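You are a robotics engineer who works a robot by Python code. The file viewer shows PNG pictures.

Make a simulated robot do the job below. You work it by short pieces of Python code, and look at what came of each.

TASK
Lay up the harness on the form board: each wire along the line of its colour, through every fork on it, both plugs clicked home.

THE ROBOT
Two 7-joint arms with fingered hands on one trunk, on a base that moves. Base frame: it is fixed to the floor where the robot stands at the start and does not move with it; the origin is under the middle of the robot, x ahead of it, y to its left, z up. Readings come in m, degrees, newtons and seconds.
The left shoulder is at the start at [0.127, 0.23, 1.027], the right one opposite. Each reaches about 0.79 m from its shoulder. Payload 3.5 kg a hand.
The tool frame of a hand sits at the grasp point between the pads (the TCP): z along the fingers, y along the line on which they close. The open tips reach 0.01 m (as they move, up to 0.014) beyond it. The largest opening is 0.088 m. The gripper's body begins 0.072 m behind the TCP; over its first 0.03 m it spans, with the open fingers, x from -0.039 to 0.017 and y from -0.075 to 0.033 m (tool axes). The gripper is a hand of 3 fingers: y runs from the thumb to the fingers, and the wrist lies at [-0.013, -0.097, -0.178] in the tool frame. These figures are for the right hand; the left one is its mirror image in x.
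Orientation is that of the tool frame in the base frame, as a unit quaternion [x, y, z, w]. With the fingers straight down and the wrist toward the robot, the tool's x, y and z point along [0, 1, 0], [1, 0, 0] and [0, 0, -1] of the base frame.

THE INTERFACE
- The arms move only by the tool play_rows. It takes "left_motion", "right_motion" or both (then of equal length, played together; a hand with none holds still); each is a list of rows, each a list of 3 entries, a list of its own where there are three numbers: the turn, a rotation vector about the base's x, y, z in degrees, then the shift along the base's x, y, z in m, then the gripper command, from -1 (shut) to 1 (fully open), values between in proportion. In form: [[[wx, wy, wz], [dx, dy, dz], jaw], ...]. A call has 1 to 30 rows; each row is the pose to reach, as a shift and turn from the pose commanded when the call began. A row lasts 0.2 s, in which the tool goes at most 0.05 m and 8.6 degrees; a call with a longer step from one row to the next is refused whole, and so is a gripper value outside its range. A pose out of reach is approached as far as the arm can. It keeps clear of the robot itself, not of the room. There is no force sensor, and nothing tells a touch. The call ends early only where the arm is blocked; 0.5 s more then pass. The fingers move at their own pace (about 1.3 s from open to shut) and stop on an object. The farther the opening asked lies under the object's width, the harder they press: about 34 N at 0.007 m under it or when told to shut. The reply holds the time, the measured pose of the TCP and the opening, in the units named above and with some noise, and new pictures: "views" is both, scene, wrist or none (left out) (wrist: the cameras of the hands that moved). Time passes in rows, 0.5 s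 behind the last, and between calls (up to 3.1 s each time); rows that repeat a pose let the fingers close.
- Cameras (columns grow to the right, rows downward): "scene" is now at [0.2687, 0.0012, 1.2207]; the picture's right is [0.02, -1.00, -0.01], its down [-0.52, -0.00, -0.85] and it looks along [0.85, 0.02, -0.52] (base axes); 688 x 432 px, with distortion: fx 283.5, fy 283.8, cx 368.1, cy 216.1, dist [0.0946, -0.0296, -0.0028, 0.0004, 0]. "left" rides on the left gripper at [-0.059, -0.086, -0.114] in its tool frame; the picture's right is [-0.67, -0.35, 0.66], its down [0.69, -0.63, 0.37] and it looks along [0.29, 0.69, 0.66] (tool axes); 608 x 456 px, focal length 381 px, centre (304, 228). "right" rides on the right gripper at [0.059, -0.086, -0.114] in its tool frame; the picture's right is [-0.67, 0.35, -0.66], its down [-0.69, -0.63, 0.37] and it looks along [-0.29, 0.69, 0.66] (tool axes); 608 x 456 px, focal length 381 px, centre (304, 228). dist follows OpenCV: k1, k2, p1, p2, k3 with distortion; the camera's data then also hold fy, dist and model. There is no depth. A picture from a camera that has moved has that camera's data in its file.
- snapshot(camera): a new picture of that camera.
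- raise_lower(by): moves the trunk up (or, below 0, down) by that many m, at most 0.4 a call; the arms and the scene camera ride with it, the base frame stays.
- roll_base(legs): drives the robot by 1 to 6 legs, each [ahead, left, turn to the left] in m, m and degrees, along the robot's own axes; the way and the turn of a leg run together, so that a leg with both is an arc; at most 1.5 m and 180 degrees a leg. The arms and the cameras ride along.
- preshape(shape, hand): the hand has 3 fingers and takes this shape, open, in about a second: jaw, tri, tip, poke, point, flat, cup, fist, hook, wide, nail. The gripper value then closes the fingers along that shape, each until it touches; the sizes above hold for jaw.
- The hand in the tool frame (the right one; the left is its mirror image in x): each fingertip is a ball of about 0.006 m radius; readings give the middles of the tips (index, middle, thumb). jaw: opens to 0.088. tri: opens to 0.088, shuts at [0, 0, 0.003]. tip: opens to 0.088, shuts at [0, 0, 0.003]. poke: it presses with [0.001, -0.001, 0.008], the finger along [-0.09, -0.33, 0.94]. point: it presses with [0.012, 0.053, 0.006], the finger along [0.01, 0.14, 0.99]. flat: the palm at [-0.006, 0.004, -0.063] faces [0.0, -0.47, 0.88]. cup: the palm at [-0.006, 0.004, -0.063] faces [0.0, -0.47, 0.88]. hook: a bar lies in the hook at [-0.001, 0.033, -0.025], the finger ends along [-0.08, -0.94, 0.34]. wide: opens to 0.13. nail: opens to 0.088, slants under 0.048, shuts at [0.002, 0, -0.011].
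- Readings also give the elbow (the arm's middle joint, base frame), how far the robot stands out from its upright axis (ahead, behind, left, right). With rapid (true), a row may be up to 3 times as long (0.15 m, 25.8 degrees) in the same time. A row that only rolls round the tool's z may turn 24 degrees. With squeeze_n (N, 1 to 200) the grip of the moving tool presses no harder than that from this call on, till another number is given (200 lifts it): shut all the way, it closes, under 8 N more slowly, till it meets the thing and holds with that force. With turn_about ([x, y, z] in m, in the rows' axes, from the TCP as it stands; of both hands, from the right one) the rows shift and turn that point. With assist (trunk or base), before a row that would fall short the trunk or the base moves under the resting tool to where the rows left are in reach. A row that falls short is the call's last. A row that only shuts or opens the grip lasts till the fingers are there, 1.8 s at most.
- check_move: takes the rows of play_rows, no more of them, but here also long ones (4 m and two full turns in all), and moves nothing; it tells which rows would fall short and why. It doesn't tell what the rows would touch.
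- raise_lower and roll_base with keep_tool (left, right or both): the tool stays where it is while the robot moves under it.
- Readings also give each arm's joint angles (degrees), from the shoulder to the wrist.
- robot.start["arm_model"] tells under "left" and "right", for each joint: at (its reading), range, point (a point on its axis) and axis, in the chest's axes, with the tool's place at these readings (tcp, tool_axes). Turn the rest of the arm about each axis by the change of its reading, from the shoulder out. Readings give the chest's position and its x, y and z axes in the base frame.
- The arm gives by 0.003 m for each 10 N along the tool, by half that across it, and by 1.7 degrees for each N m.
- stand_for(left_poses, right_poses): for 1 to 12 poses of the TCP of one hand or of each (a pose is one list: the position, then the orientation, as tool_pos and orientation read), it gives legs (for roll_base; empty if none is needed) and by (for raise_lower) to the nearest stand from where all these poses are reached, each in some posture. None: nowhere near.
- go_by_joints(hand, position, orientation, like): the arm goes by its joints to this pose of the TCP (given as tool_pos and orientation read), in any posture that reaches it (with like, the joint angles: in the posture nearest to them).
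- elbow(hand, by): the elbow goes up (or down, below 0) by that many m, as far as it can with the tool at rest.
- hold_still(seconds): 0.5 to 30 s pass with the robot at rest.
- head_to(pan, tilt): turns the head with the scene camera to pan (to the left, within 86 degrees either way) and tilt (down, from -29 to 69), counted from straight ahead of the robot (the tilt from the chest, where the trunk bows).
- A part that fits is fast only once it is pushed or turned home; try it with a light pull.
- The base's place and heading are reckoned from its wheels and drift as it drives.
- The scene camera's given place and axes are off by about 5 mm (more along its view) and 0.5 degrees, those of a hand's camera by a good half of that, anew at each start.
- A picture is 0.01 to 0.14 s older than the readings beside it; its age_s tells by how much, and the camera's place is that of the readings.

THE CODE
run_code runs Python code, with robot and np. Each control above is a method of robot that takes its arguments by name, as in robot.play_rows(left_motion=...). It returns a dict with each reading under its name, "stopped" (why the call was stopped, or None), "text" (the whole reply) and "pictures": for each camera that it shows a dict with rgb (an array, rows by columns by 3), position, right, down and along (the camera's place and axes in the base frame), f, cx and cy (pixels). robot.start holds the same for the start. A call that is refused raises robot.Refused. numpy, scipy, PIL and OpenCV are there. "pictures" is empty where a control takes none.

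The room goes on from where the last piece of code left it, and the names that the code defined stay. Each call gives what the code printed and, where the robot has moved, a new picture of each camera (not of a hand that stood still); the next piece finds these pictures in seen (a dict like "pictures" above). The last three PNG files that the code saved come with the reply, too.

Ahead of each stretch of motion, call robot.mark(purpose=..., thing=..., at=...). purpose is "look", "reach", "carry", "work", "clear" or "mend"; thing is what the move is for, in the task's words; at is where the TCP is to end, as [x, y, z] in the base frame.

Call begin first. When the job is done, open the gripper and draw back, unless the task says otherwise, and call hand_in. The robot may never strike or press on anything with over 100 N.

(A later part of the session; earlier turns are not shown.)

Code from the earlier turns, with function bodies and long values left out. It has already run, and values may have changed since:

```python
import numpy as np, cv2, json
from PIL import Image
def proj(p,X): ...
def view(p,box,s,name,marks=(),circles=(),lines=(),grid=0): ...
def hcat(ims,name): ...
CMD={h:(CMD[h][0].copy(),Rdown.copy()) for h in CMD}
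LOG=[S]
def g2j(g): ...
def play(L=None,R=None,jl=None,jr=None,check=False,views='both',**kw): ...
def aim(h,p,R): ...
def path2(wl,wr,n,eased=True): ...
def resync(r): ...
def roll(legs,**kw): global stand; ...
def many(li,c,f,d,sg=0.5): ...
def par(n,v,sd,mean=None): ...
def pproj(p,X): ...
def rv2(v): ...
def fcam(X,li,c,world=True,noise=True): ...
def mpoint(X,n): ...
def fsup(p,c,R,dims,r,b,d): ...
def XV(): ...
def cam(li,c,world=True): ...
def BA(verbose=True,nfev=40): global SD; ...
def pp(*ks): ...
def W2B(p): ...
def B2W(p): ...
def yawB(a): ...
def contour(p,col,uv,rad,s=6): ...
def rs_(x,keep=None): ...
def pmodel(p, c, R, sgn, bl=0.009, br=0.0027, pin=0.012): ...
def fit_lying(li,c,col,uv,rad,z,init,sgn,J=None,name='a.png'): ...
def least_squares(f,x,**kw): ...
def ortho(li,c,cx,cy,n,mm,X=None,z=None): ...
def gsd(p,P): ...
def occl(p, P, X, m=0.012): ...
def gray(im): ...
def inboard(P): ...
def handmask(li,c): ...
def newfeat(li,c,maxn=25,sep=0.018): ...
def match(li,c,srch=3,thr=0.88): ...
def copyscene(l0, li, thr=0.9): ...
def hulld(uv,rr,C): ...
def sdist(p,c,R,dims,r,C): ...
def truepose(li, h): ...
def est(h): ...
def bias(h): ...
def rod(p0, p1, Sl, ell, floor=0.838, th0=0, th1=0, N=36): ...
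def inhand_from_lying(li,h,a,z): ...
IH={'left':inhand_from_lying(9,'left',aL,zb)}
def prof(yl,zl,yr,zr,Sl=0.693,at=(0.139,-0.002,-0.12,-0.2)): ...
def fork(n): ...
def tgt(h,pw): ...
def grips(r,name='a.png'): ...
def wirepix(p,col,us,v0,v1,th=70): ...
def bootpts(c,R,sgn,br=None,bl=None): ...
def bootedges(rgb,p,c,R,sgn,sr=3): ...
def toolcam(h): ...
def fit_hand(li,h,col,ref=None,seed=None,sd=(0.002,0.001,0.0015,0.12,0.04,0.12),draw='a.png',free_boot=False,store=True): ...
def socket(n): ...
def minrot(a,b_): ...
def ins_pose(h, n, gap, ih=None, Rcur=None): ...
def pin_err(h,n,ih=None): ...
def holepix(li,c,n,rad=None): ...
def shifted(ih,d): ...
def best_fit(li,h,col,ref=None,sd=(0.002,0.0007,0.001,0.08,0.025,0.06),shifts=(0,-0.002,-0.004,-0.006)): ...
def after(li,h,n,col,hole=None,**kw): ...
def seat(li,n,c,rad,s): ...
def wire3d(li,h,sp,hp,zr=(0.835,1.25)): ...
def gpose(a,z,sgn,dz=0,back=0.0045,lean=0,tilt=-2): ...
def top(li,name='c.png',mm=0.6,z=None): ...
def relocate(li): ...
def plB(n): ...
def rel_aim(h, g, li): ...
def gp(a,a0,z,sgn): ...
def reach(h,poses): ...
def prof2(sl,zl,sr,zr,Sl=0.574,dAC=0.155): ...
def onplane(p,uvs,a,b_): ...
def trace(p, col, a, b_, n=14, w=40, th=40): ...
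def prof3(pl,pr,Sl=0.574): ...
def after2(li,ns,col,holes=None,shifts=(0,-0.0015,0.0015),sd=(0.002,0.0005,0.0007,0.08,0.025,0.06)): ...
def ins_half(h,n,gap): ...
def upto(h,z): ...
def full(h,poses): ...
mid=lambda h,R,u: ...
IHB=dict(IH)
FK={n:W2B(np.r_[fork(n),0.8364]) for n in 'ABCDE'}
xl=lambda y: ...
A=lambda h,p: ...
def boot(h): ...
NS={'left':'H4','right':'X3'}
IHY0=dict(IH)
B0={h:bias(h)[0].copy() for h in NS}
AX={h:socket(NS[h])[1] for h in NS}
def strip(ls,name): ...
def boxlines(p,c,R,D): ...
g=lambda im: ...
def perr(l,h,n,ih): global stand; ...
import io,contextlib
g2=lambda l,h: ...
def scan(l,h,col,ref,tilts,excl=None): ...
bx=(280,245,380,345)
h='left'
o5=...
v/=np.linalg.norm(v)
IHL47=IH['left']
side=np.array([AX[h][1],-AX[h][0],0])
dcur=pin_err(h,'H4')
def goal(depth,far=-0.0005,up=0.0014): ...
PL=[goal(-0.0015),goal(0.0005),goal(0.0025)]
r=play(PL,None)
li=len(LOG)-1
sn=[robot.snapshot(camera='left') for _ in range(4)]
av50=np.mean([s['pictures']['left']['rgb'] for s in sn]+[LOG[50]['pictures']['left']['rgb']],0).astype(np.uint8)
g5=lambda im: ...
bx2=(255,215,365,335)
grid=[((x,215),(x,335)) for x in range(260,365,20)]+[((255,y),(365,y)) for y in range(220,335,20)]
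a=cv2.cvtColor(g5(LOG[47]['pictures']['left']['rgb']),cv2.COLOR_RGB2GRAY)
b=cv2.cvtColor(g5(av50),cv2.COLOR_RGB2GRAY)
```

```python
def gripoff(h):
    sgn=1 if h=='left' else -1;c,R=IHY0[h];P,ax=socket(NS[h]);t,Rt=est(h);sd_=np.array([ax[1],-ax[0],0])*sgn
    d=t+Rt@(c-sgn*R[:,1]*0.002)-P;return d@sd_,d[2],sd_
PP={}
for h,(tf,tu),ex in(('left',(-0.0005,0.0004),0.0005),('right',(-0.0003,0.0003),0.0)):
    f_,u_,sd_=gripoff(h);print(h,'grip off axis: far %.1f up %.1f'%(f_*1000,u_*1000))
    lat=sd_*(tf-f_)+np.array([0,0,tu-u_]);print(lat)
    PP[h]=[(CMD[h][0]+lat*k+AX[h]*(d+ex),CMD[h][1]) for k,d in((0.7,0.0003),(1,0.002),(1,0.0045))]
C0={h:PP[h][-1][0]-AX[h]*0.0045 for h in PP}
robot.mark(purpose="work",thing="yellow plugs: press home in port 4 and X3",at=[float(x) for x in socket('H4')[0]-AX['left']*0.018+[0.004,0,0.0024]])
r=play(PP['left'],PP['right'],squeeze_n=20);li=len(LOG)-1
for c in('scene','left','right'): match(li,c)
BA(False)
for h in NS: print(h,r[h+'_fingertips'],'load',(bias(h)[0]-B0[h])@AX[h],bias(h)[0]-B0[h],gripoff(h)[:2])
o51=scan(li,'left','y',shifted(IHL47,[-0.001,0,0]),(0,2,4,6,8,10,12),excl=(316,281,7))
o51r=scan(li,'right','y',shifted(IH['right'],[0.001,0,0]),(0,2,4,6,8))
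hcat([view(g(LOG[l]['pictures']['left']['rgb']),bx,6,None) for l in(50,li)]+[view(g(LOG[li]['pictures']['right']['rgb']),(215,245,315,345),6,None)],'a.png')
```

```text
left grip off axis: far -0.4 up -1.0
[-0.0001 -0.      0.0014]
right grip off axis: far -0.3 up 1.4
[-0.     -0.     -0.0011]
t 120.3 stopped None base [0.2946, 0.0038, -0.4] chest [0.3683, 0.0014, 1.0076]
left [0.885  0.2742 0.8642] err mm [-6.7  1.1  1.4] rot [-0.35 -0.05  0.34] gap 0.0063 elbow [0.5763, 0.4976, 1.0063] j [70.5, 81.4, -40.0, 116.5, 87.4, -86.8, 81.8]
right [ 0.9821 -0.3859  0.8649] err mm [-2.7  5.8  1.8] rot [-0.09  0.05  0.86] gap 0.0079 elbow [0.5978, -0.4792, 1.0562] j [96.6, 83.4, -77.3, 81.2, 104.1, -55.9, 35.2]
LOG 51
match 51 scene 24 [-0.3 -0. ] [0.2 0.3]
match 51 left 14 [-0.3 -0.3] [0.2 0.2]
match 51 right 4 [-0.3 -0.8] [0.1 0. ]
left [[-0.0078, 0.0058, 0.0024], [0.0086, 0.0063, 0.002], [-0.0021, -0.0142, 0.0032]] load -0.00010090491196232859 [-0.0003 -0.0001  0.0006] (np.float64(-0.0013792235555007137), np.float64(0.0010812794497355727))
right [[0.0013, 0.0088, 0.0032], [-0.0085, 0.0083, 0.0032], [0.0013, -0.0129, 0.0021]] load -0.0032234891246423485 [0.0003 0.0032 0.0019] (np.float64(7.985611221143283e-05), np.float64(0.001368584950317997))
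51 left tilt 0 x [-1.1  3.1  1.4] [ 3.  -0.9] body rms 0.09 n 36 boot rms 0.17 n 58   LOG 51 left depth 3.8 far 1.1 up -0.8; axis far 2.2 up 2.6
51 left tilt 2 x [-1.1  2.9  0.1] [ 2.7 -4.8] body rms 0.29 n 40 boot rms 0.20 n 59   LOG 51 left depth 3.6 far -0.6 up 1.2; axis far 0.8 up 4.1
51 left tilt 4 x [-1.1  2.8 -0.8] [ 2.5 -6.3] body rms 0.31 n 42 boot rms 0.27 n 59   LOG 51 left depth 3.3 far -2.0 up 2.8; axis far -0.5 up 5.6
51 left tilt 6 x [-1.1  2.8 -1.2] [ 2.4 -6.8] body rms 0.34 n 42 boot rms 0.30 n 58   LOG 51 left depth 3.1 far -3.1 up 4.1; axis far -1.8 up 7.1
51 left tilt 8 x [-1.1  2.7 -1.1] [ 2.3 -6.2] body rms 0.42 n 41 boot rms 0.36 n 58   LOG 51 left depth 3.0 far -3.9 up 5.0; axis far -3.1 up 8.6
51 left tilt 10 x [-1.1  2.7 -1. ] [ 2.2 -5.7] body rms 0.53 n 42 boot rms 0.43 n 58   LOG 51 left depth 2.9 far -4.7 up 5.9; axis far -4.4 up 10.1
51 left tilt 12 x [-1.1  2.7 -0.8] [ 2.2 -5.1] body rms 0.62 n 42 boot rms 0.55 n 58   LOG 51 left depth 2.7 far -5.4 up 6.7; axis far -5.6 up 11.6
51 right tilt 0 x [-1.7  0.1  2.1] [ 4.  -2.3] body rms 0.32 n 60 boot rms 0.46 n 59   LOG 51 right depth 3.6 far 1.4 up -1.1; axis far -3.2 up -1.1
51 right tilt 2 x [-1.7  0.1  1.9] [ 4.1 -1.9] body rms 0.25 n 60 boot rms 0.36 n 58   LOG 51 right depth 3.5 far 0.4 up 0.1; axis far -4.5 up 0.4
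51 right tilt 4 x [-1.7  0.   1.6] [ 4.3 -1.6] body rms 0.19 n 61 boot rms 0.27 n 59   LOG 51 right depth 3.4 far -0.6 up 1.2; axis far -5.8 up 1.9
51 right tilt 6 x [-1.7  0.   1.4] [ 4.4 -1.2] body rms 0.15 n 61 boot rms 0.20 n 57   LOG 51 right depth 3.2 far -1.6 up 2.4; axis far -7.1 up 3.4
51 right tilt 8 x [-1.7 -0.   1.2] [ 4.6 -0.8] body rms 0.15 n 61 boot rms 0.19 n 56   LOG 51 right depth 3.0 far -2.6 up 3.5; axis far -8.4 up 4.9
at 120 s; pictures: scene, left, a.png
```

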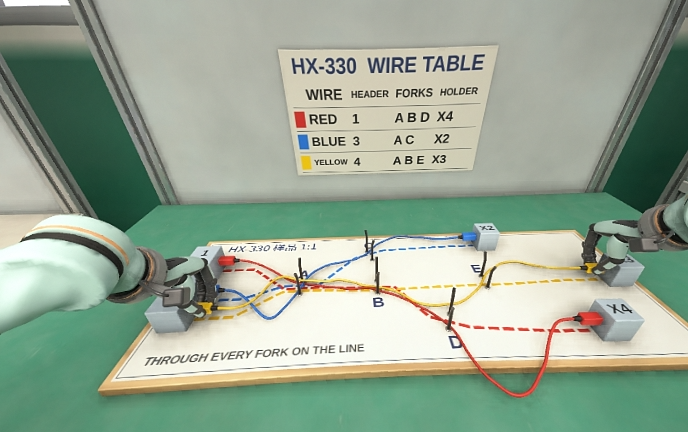

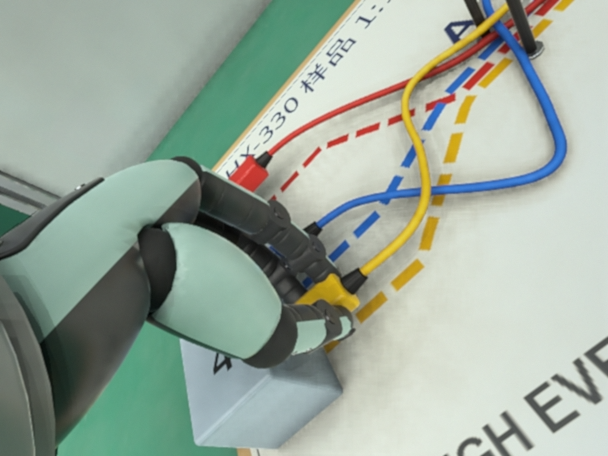

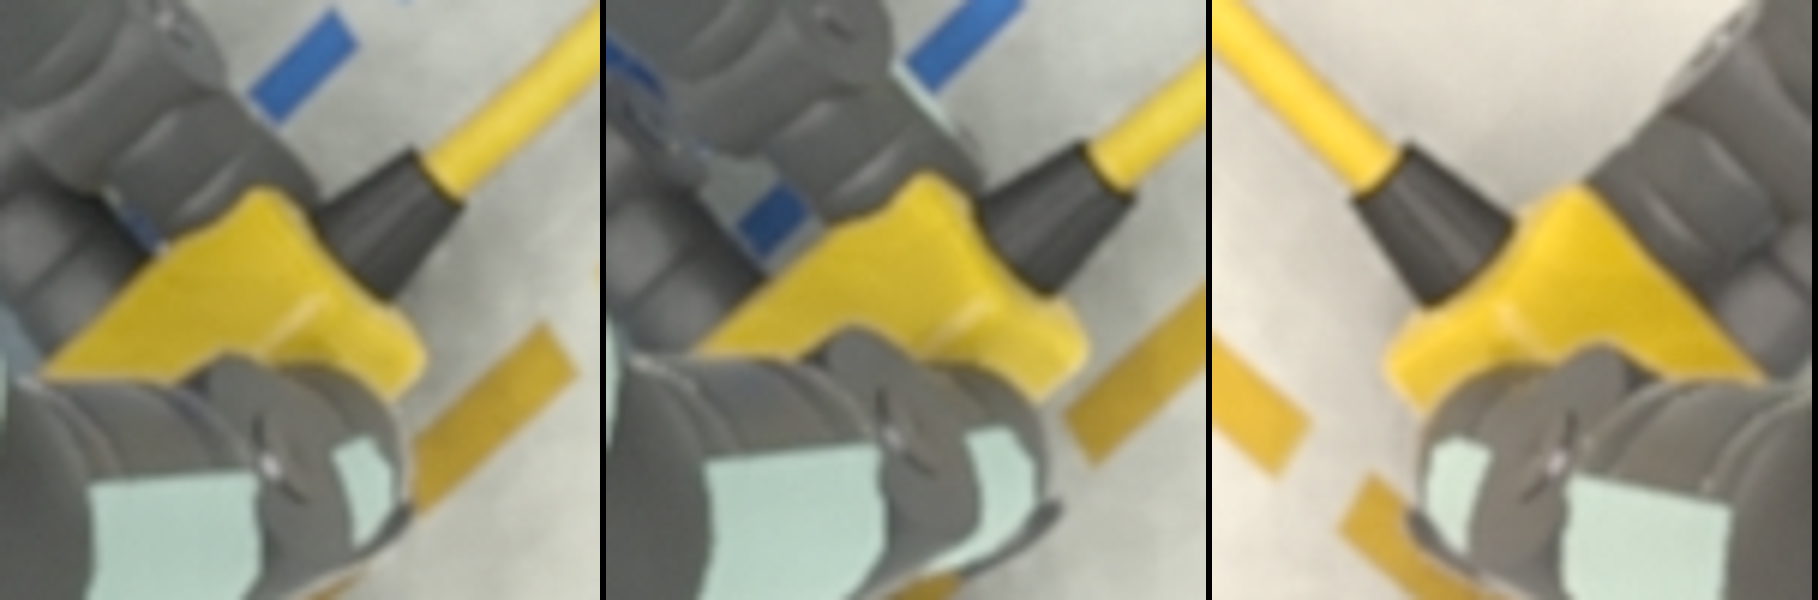

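```python
PP={}
for h,lf,lu in(('left',0.0004,-0.0003),('right',-0.0011,-0.0006)):
    sd_=gripoff(h)[2];C0[h]=C0[h]+sd_*lf+[0,0,lu]
    PP[h]=[(C0[h]+AX[h]*d,CMD[h][1]) for d in(0.0072,0.010,0.0125,0.0135)]
r=play(PP['left'],PP['right'],squeeze_n=20);li=len(LOG)-1
for c in('scene','left','right'): match(li,c)
BA(False)
for h in NS: print(h,r[h+'_fingertips'],'load',(bias(h)[0]-B0[h])@AX[h],bias(h)[0]-B0[h],gripoff(h)[:2]);perr(li,h,NS[h],IHY0[h])
hcat([view(g(LOG[li]['pictures']['left']['rgb']),(270,235,390,355),6,None),view(g(LOG[li]['pictures']['right']['rgb']),(205,235,325,355),6,None)],'a.png')
o52=scan(li,'left','y',shifted(IHL47,[-0.0045,0,0]),(-2,0,2,4,6),excl=(326,279,7))
o52r=scan(li,'right','y',shifted(IH['right'],[0.0035,0,0]),(0,2,4,6,8))
```

```text
t 121.8 stopped None base [0.2946, 0.0038, -0.4] chest [0.3678, 0.0014, 1.0083]
left [0.883  0.2816 0.8626] err mm [-8.6 -0.5  0.1] rot [-0.51 -0.05  0.26] gap 0.0062 elbow [0.5762, 0.4974, 1.0029] j [69.5, 82.4, -39.4, 116.1, 87.5, -85.1, 80.1]
right [ 0.9809 -0.3907  0.8656] err mm [-3.3 10.1  3.1] rot [ 0.15 -0.03  1.02] gap 0.0079 elbow [0.5936, -0.4813, 1.059] j [96.1, 83.7, -76.9, 80.5, 105.1, -55.7, 33.6]
LOG 52
match 52 scene 24 [-0.3  0.1] [0.2 0.3]
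match 52 left 16 [-0.1  1.8] [0.2 0.2]
match 52 right 5 [0.  0.7] [0.1 0.2]
left [[-0.0068, 0.0074, 0.0028], [0.0088, 0.006, 0.0036], [-0.0049, -0.0125, 0.0019]] load -0.003385500000441337 [-0.0006 -0.0034  0.0006] (np.float64(-0.0013833521300486964), np.float64(0.0007447551129717844))
   LOG 52 left depth 12.4 far -1.3 up -0.2; axis far 0.2 up -2.3
right [[0.0031, 0.0095, 0.003], [-0.009, 0.0087, 0.0031], [0.0013, -0.0129, 0.0021]] load -0.00650141024026508 [-0.0001  0.0065  0.0024] (np.float64(-0.0012955778358989503), np.float64(0.001207856134448515))
   LOG 52 right depth 9.6 far -1.0 up 0.4; axis far 0.7 up -1.8
52 left tilt -2 x [0.5 3.2 1.8] [0.8 2.5] body rms 0.44 n 61 boot rms 0.40 n 60   LOG 52 left depth 5.8 far 2.2 up -2.3; axis far 2.0 up -0.5
52 left tilt 0 x [0.5 3.1 1.2] [0.6 0.8] body rms 0.34 n 62 boot rms 0.39 n 58   LOG 52 left depth 5.8 far 1.0 up -0.8; axis far 0.6 up 1.0
52 left tilt 2 x [0.5 3.  0.7] [ 0.4 -0.3] body rms 0.27 n 64 boot rms 0.36 n 59   LOG 52 left depth 5.7 far -0.3 up 0.5; axis far -0.8 up 2.4
52 left tilt 4 x [0.5 3.  0.4] [ 0.3 -0.7] body rms 0.23 n 65 boot rms 0.26 n 58   LOG 52 left depth 5.6 far -1.3 up 1.7; axis far -2.1 up 3.9
52 left tilt 6 x [0.5 2.9 0.3] [ 0.1 -1. ] body rms 0.20 n 65 boot rms 0.18 n 59   LOG 52 left depth 5.5 far -2.2 up 2.8; axis far -3.4 up 5.4
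52 right tilt 0 x [-1.  -1.6  1.9] [ 1.2 -2.8] body rms 0.29 n 65 boot rms 0.37 n 60   LOG 52 right depth 8.6 far 0.4 up -0.2; axis far -1.0 up 0.2
52 right tilt 2 x [-1.  -1.7  1.6] [ 1.3 -2.3] body rms 0.22 n 65 boot rms 0.27 n 60   LOG 52 right depth 8.5 far -0.6 up 1.0; axis far -2.3 up 1.8
52 right tilt 4 x [-1.  -1.7  1.4] [ 1.5 -1.9] body rms 0.15 n 65 boot rms 0.20 n 60   LOG 52 right depth 8.4 far -1.6 up 2.2; axis far -3.6 up 3.3
52 right tilt 6 x [-1.  -1.7  1.1] [ 1.6 -1.4] body rms 0.14 n 65 boot rms 0.18 n 61   LOG 52 right depth 8.2 far -2.6 up 3.4; axis far -4.9 up 4.8
52 right tilt 8 x [-1.  -1.7  0.9] [ 1.8 -1. ] body rms 0.17 n 65 boot rms 0.24 n 61   LOG 52 right depth 8.0 far -3.6 up 4.6; axis far -6.2 up 6.3
at 122 s; pictures: scene, right, left, a.png
```

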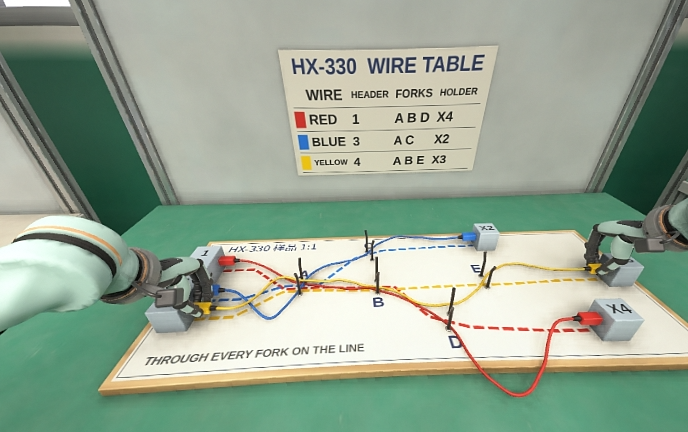

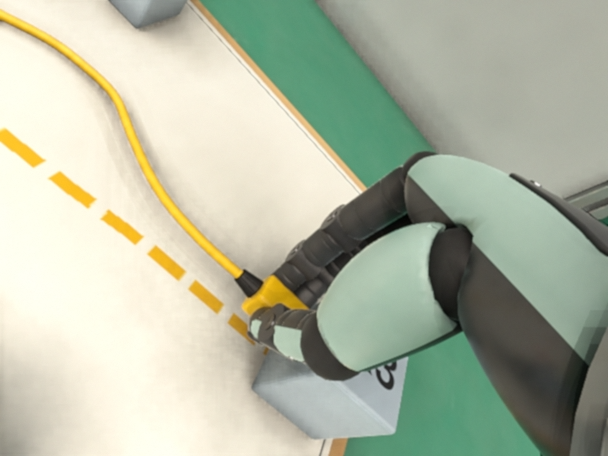

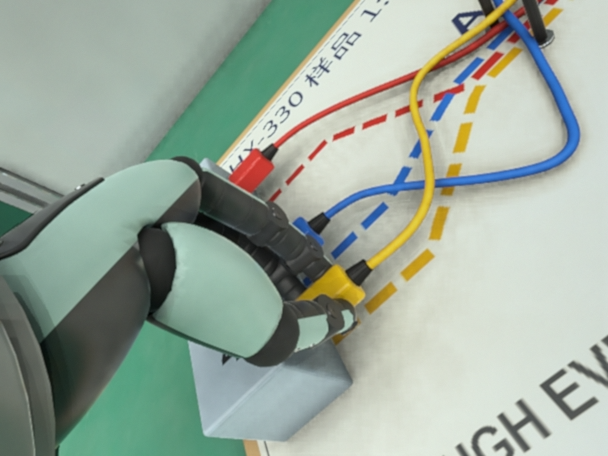

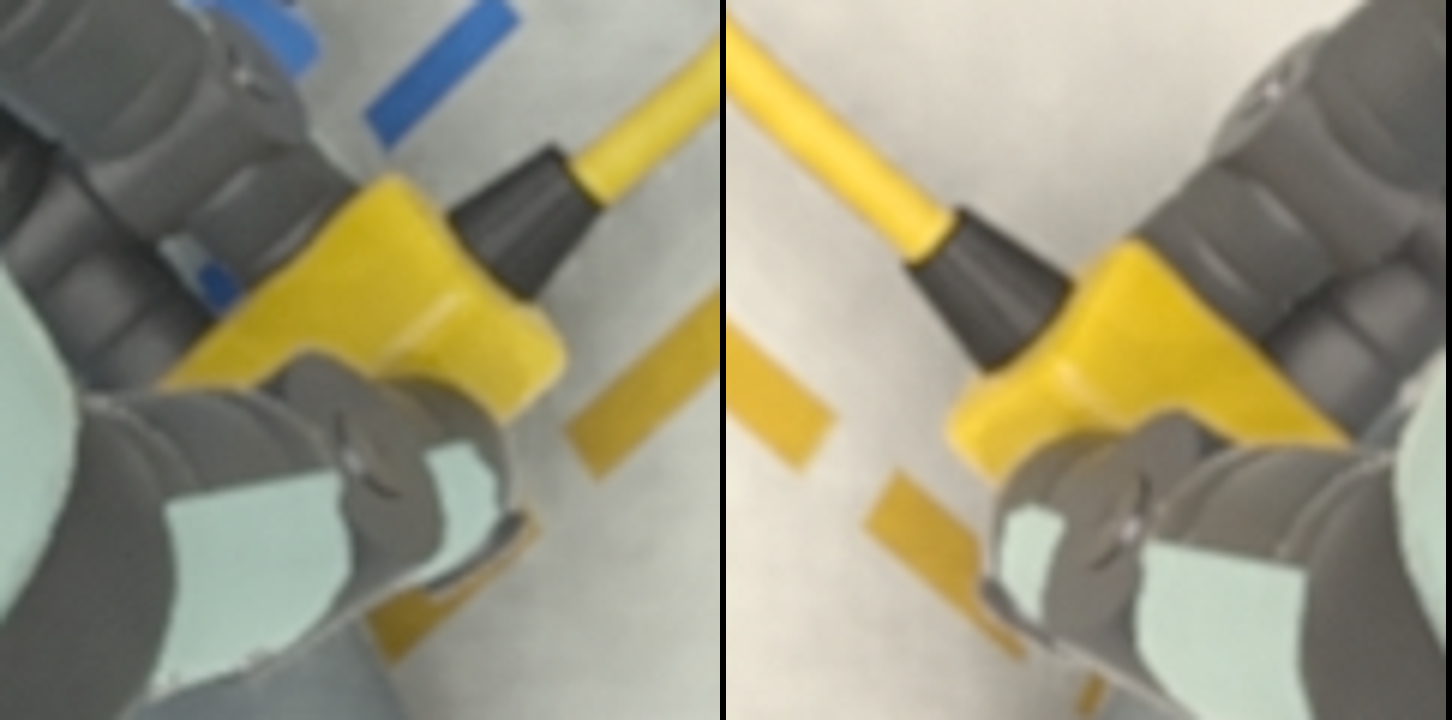

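```python
robot.mark(purpose="work",thing="yellow plugs: light pull at X3, unload at port 4",at=[float(x) for x in est('left')[0]-AX['left']*0.003])
bk={'left':0.0065,'right':0.0112}
P={h:[(CMD[h][0]-AX[h]*bk[h]*u,CMD[h][1]) for u in (0.45,0.8,1.0)] for h in AX}
r=play(P['left'],P['right'],squeeze_n=20);li=len(LOG)-1
for c in('scene','left','right'): match(li,c)
BA(False)
for h in NS: print(h,r[h+'_fingertips'],'load',(bias(h)[0]-B0[h])@AX[h],bias(h)[0]-B0[h],gripoff(h)[:2]);perr(li,h,NS[h],IHY0[h])
hcat([view(g(LOG[li]['pictures']['left']['rgb']),(270,235,390,355),6,None),view(g(LOG[li]['pictures']['right']['rgb']),(205,235,325,355),6,None)],'a.png')
o53=scan(li,'left','y',shifted(IHL47,[-0.0045,0,0]),(-4,-2,0,2,4,6),excl=(326,279,7))
o53r=scan(li,'right','y',IH['right'],(-4,-2,0,2,4))
```

```text
t 123.0 stopped None base [0.2946, 0.0037, -0.5] chest [0.3663, -0.0012, 1.0085]
left [0.8842 0.277  0.8642] err mm [-7.8  1.4  1.7] rot [-0.19 -0.04  0.59] gap 0.0045 elbow [0.5802, 0.4967, 1.0009] j [69.9, 81.8, -39.8, 116.2, 87.2, -86.2, 81.0]
right [ 0.9794 -0.3887  0.8652] err mm [-4.1  0.9  2.7] rot [-0.17  0.13  0.69] gap 0.0079 elbow [0.5953, -0.4791, 1.0591] j [96.4, 83.6, -77.1, 81.5, 103.5, -56.1, 35.9]
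LOG 53
match 53 scene 23 [-0.2 -0. ] [0.2 0.3]
match 53 left 14 [ 0.4 -0.8] [0.1 0.2]
match 53 right 4 [-0.1  0.7] [0.1 0.2]
left [[-0.0062, 0.0056, 0.0029], [0.0089, 0.0064, 0.0021], [0.0031, -0.0115, 0.0022]] load 0.00039900090413909096 [-0.0006  0.0004 -0.0001] (np.float64(-0.0012046212999611387), np.float64(1.0464296129497619e-05))
   LOG 53 left depth 9.7 far -1.3 up -0.8; axis far -0.1 up -1.8
right [[0.0019, 0.008, 0.0032], [-0.009, 0.0087, 0.0031], [-0.0034, -0.0119, 0.0023]] load 0.0013599521206205778 [-0.0012 -0.0014  0.002 ] (np.float64(-0.002816308125021925), np.float64(0.0007998737279538704))
   LOG 53 right depth 6.3 far -2.7 up 0.1; axis far 0.2 up -1.5
53 left tilt -4 x [-1.3 -1.8  2.2] [4.6 9.5] body rms 0.31 n 57 boot rms 0.14 n 60   LOG 53 left depth 8.0 far 2.9 up -2.8; axis far 5.7 up 0.6
53 left tilt -2 x [-1.3 -1.9  1.7] [4.4 1.5] body rms 0.29 n 61 boot rms 0.22 n 61   LOG 53 left depth 8.1 far 1.7 up -1.4; axis far 4.3 up 2.0
53 left tilt 0 x [-1.4 -2.   1.3] [ 4.3 -0.2] body rms 0.23 n 61 boot rms 0.17 n 61   LOG 53 left depth 8.0 far 0.7 up -0.1; axis far 3.1 up 3.6
53 left tilt 2 x [-1.4 -2.   1.1] [ 4.2 -1.2] body rms 0.21 n 61 boot rms 0.16 n 61   LOG 53 left depth 7.9 far -0.3 up 1.0; axis far 1.8 up 5.2
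53 left tilt 4 x [-1.3 -2.   0.9] [ 4.2 -2. ] body rms 0.23 n 61 boot rms 0.21 n 62   LOG 53 left depth 7.8 far -1.2 up 2.2; axis far 0.6 up 6.7
53 left tilt 6 x [-1.4 -2.1  0.7] [ 4.1 -2.9] body rms 0.27 n 61 boot rms 0.31 n 61   LOG 53 left depth 7.7 far -2.1 up 3.3; axis far -0.7 up 8.3
53 right tilt -4 x [ 0.  -1.3  2.8] [-3.8 -2.3] body rms 0.31 n 67 boot rms 0.34 n 61   LOG 53 right depth 8.7 far 2.3 up -2.2; axis far 4.6 up 0.0
53 right tilt -2 x [ 0.  -1.4  2.5] [-3.7 -1.5] body rms 0.24 n 69 boot rms 0.28 n 62   LOG 53 right depth 8.7 far 1.4 up -0.9; axis far 3.4 up 1.6
53 right tilt 0 x [ 0.  -1.4  2.2] [-3.5 -1.1] body rms 0.17 n 69 boot rms 0.20 n 62   LOG 53 right depth 8.6 far 0.4 up 0.3; axis far 2.2 up 3.2
53 right tilt 2 x [ 0.  -1.4  1.9] [-3.4 -0.5] body rms 0.14 n 69 boot rms 0.17 n 62   LOG 53 right depth 8.5 far -0.6 up 1.6; axis far 0.9 up 4.8
53 right tilt 4 x [ 0.1 -1.4  1.6] [-3.3  0. ] body rms 0.15 n 69 boot rms 0.22 n 61   LOG 53 right depth 8.3 far -1.6 up 2.8; axis far -0.3 up 6.3
at 123 s; pictures: scene, right, left, a.png
```

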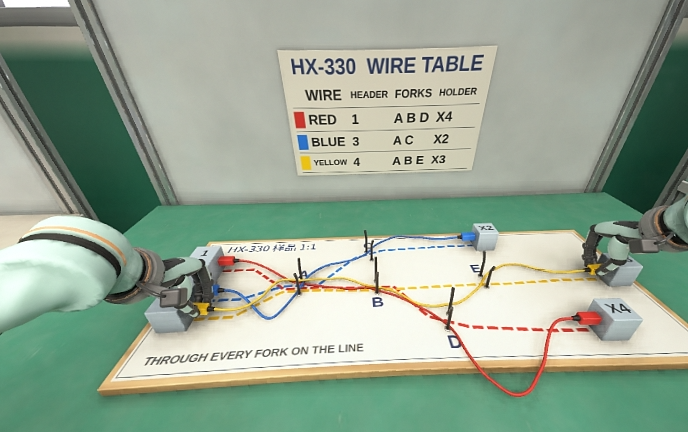

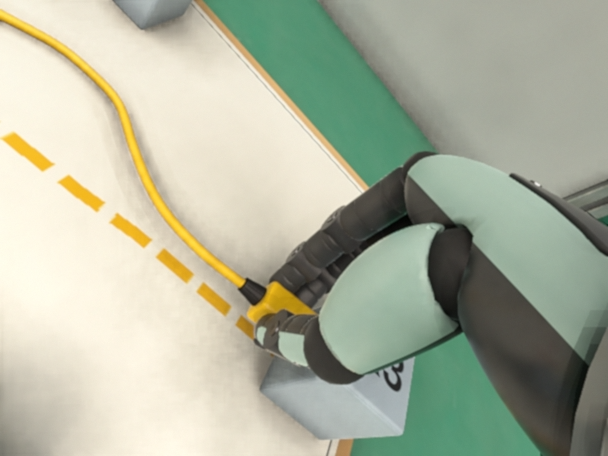

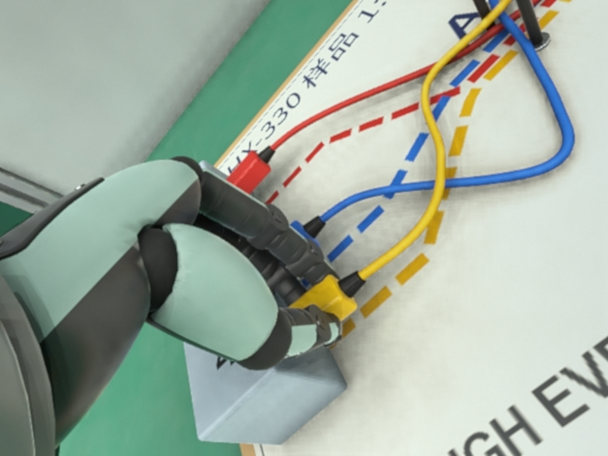

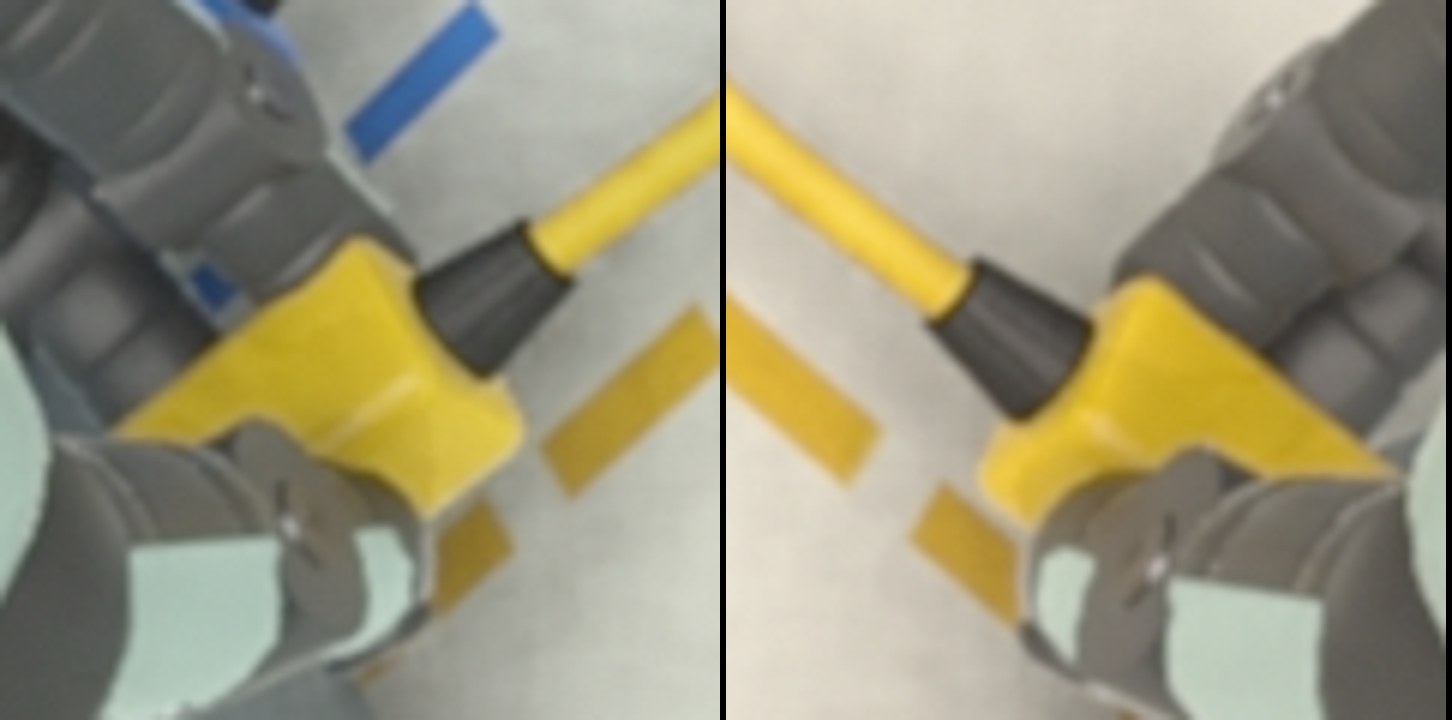

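```python
h='left'
robot.mark(purpose="work",thing="yellow plug at port 4: light pull",at=[float(x) for x in est(h)[0]-AX[h]*0.0025])
r=play([(CMD[h][0]-AX[h]*0.0028,CMD[h][1])],None);li=len(LOG)-1
for c in('scene','left'): match(li,c)
BA(False)
print(h,r[h+'_fingertips'],'load',(bias(h)[0]-B0[h])@AX[h],bias(h)[0]-B0[h],gripoff(h)[:2]);perr(li,h,NS[h],IHY0[h])
o54=scan(li,'left','y',shifted(IHL47,[-0.001,0,0]),(-2,0,2,4),excl=(320,283,7))
print('blue for comparison')
for l in(39,40): scan(l,'left','b',IHB['left'],(-2,0,2))
hcat([view(g(LOG[l]['pictures']['left']['rgb']),(270,205,400,365),5,None) for l in(53,li)],'a.png')
```

```text
t 123.6 stopped None base [0.2946, 0.0038, -0.4] chest [0.3676, 0.0009, 1.0088]
left [0.8841 0.2768 0.864 ] err mm [-8.1  4.   1.5] rot [-0.03 -0.04  0.67] gap 0.0046 elbow [0.5799, 0.4955, 1.0033] j [70.2, 81.5, -40.0, 116.2, 87.1, -86.7, 81.5]
right [ 0.9794 -0.3883  0.8653] err mm [-4.1  1.3  2.8] rot [-0.33  0.12  0.69] gap 0.0079 elbow [0.5953, -0.4791, 1.0591] j [96.4, 83.6, -77.2, 81.5, 103.5, -56.1, 35.9]
LOG 54
match 54 scene 23 [-0.3  0.1] [0.2 0.3]
match 54 left 14 [ 0.7 -0.1] [0.2 0.2]
left [[-0.0079, 0.0042, 0.0022], [0.0089, 0.0064, 0.0021], [0.0031, -0.0115, 0.0022]] load 0.003263317932033781 [-0.0008  0.0032 -0.0002] (np.float64(-0.0012141268358749006), np.float64(-5.569186523601832e-05))
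   LOG 54 left depth 9.8 far -1.3 up -0.8; axis far -0.2 up -1.7
54 left tilt -2 x [-1.4  1.3  0.9] [4.8 5.9] body rms 0.13 n 48 boot rms 0.16 n 56   LOG 54 left depth 8.3 far 2.1 up -1.6; axis far 4.6 up 2.3
54 left tilt 0 x [-1.4  1.2  0.4] [4.7 2.2] body rms 0.13 n 48 boot rms 0.17 n 55   LOG 54 left depth 8.3 far 0.9 up -0.2; axis far 3.3 up 3.9
54 left tilt 2 x [-1.4  1.1 -0.7] [ 4.5 -2.7] body rms 0.25 n 51 boot rms 0.19 n 55   LOG 54 left depth 8.0 far -0.7 up 1.7; axis far 2.0 up 5.4
54 left tilt 4 x [-1.4  1.  -1.3] [ 4.4 -4.2] body rms 0.26 n 52 boot rms 0.25 n 56   LOG 54 left depth 7.8 far -1.8 up 3.1; axis far 0.7 up 6.9
blue for comparison
39 left tilt -2 x [-1.4 -1.3 -0.9] [ 4.6 -2.7] body rms 0.19 n 66 boot rms 0.21 n 62   LOG 39 left depth 8.4 far 0.3 up 0.6; axis far 3.9 up 1.1
39 left tilt 0 x [-1.4 -1.3 -1.2] [ 4.5 -3.2] body rms 0.18 n 66 boot rms 0.19 n 61   LOG 39 left depth 8.3 far -0.8 up 1.8; axis far 2.6 up 2.7
39 left tilt 2 x [-1.4 -1.4 -1.4] [ 4.4 -3.6] body rms 0.21 n 66 boot rms 0.23 n 62   LOG 39 left depth 8.2 far -1.7 up 3.0; axis far 1.3 up 4.2
40 left tilt -2 x [-1.4 -2.3 -0.2] [ 4.6 -2. ] body rms 0.22 n 64 boot rms 0.24 n 62   LOG 40 left depth 8.3 far 0.5 up 0.4; axis far 3.7 up 1.3
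40 left tilt 0 x [-1.4 -2.3 -0.6] [ 4.5 -2.4] body rms 0.18 n 64 boot rms 0.18 n 61   LOG 40 left depth 8.2 far -0.6 up 1.7; axis far 2.4 up 2.8
40 left tilt 2 x [-1.4 -2.3 -0.8] [ 4.4 -2.6] body rms 0.19 n 64 boot rms 0.18 n 60   LOG 40 left depth 8.1 far -1.6 up 2.9; axis far 1.2 up 4.4
at 124 s; pictures: scene, a.png
```

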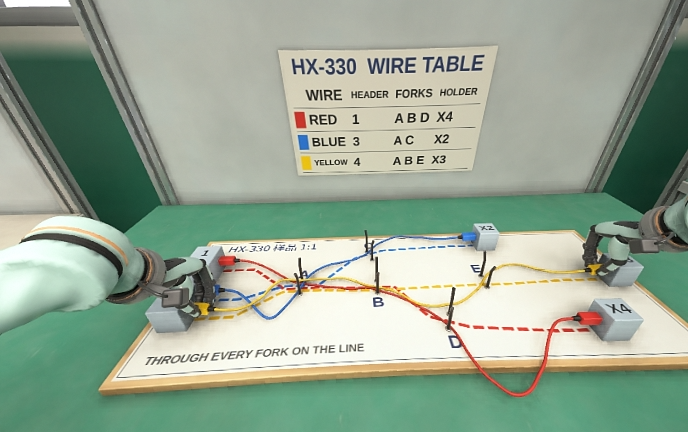

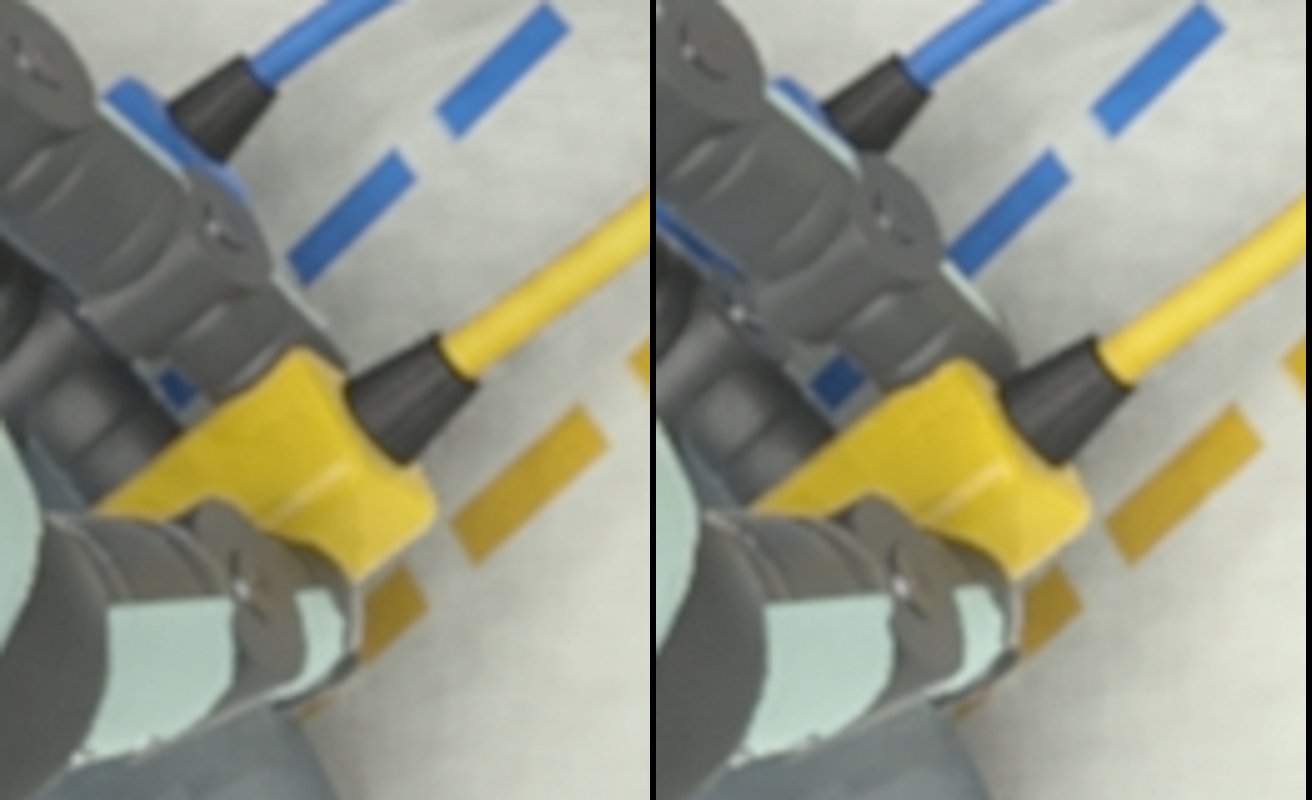

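```python
robot.mark(purpose="clear",thing="yellow plugs",at=[0.86,0.262,0.95])
PP={}
for h,un,sx in(('left',0.003,-0.003),('right',0.0015,-0.001)):
    t0,R0=CMD[h];a=AX[h];p1=t0+a*un;p2=p1+[sx,0,0]
    PP[h]=[(p1,R0),(p1,R0),(p2-a*0.001+[0,0,0.002],R0),(p2-a*0.003+[0,0,0.014],R0),(p2-a*0.005+[0,0,0.036],R0),(p2-a*0.008+[-0.006,0,0.060],R0),(p2-a*0.010+[-0.016,0,0.078],R0),(p2-a*0.012+[-0.026,0,0.086],R0)]
jl=[-1]+[g2j(0.023)]*4+[g2j(0.03)]*3;jr=[-1]+[g2j(0.03)]*7
r=play(PP['left'],PP['right'],jl,jr);li=len(LOG)-1
for c in('scene','left','right'): match(li,c)
BA(False)
a=list(seat(li,'H4','scene',22,10))+list(seat(li,'X3','scene',22,10));hcat(a,'a.png')
a=list(seat(li,'H4','left',45,5))+list(seat(li,'X3','right',45,5));hcat(a,'b.png')
```

```text
t 126.7 stopped None base [0.2946, 0.0037, -0.4] chest [0.3694, -0.0002, 1.0077]
left [0.8579 0.2662 0.9489] err mm [-5.8  2.4  0.4] rot [-0.1  -0.13  0.35] gap 0.0286 elbow [0.5761, 0.492, 1.0447] j [82.1, 86.2, -38.3, 119.2, 103.5, -97.8, 86.2]
right [ 0.9526 -0.3767  0.9503] err mm [-3.4  2.4  1.8] rot [-0.01  0.13  0.7 ] gap 0.0305 elbow [0.5778, -0.4863, 1.0858] j [104.6, 88.5, -73.6, 87.0, 110.0, -69.8, 41.7]
LOG 55
match 55 scene 27 [-0.2 -0. ] [0.2 0.3]
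match 55 left 18 [1.4 0.4] [0.2 0.2]
match 55 right 7 [-0.5  0.6] [0.1 0.1]
at 127 s; pictures: scene, right, left, a.png, b.png
```

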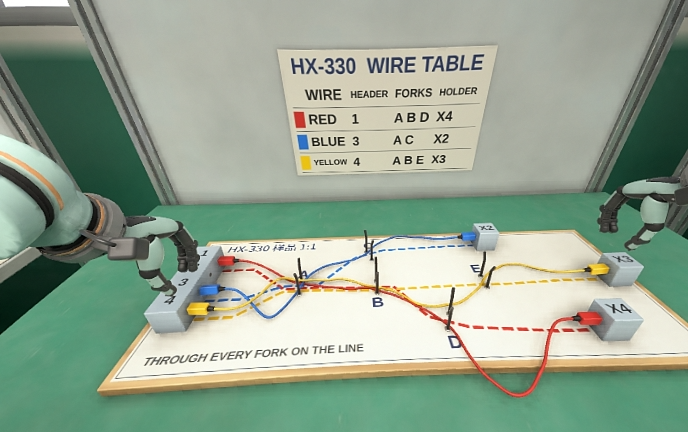

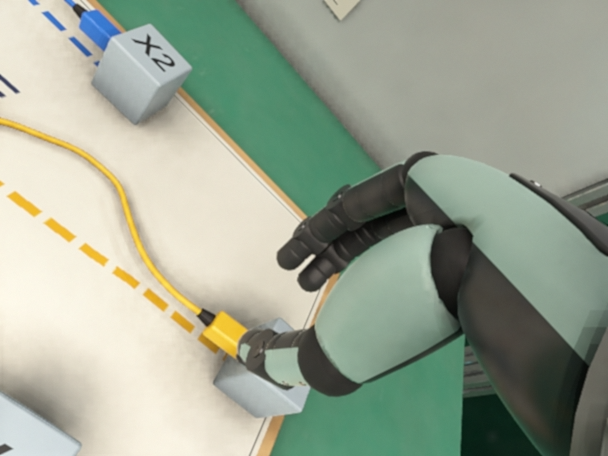

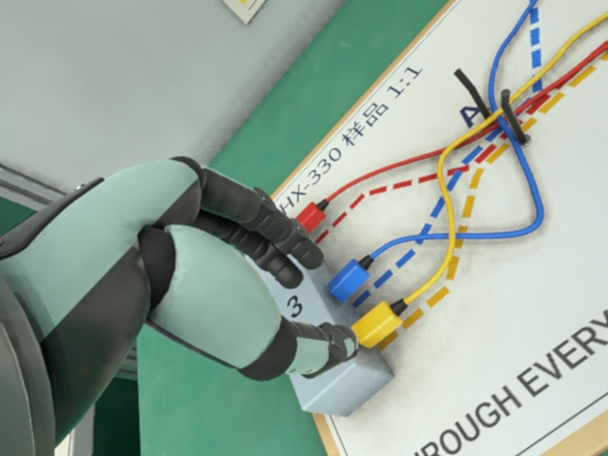

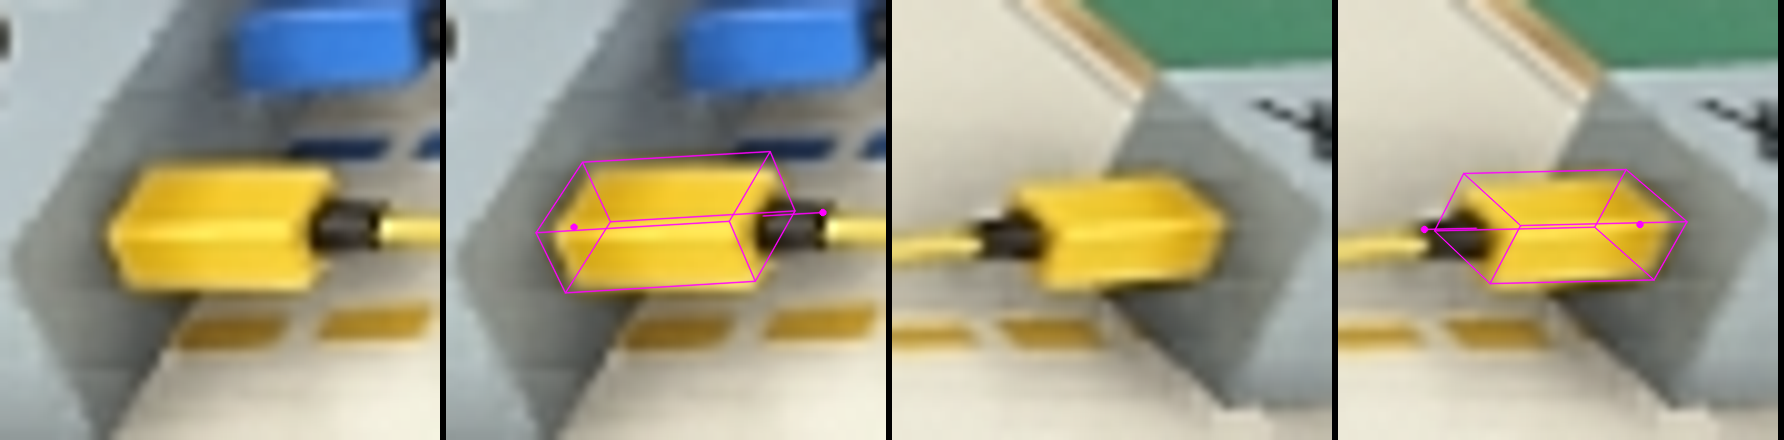

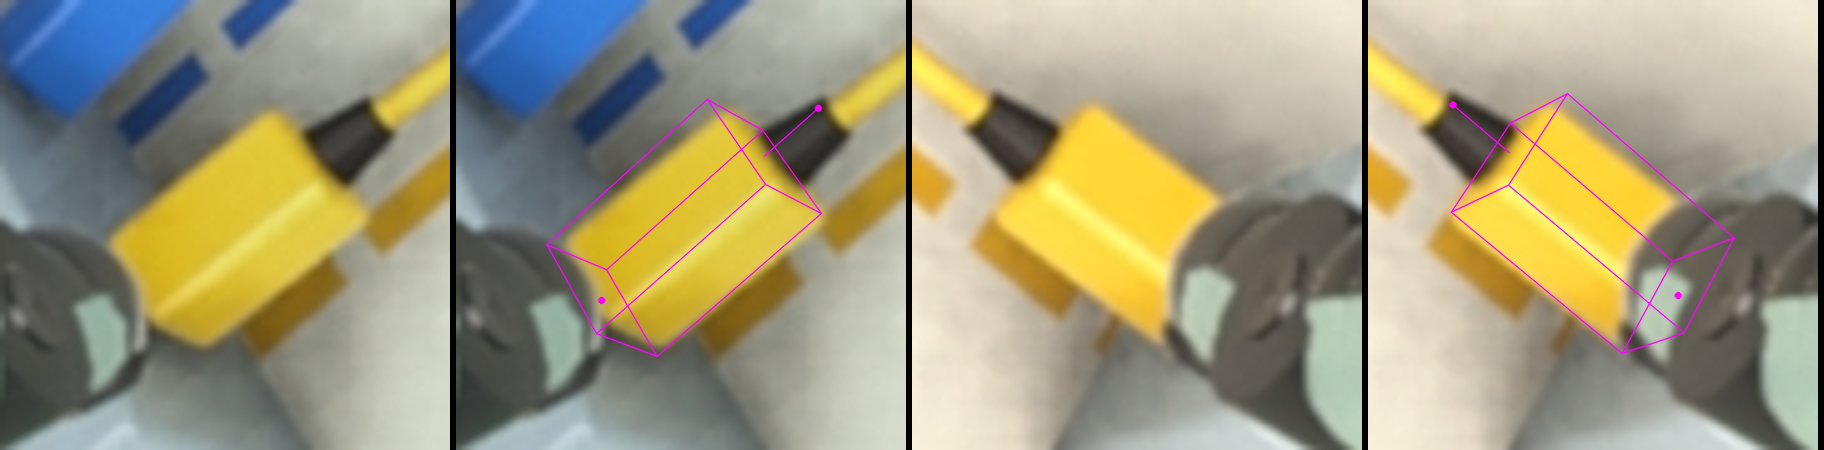

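```python
ss=[robot.snapshot(camera='scene') for _ in range(5)]
avS=np.mean([s['pictures']['scene']['rgb'] for s in ss],0).astype(np.uint8)
ps=cam(li,'scene',False);ps=dict(ps);ps['rgb']=avS
ims=[]
for n in 'ABCDE':
    u=proj(ps,FK[n]+[0,0,0.02]);ims.append(view(ps,(u[0]-26,u[1]-28,u[0]+26,u[1]+28),11,None))
Image.fromarray(np.vstack([np.hstack(ims[:3]),np.hstack(ims[3:]+[cv2.resize(view(cam(li,'left',False),(440,55,560,175),5,None),(ims[0].shape[1],ims[0].shape[0]))])])).save('a.png')
top(li,'c.png');view(ps,(90,205,688,410),2.8,'b.png');
```

```text
at 127 s; pictures: a.png, c.png, b.png
```

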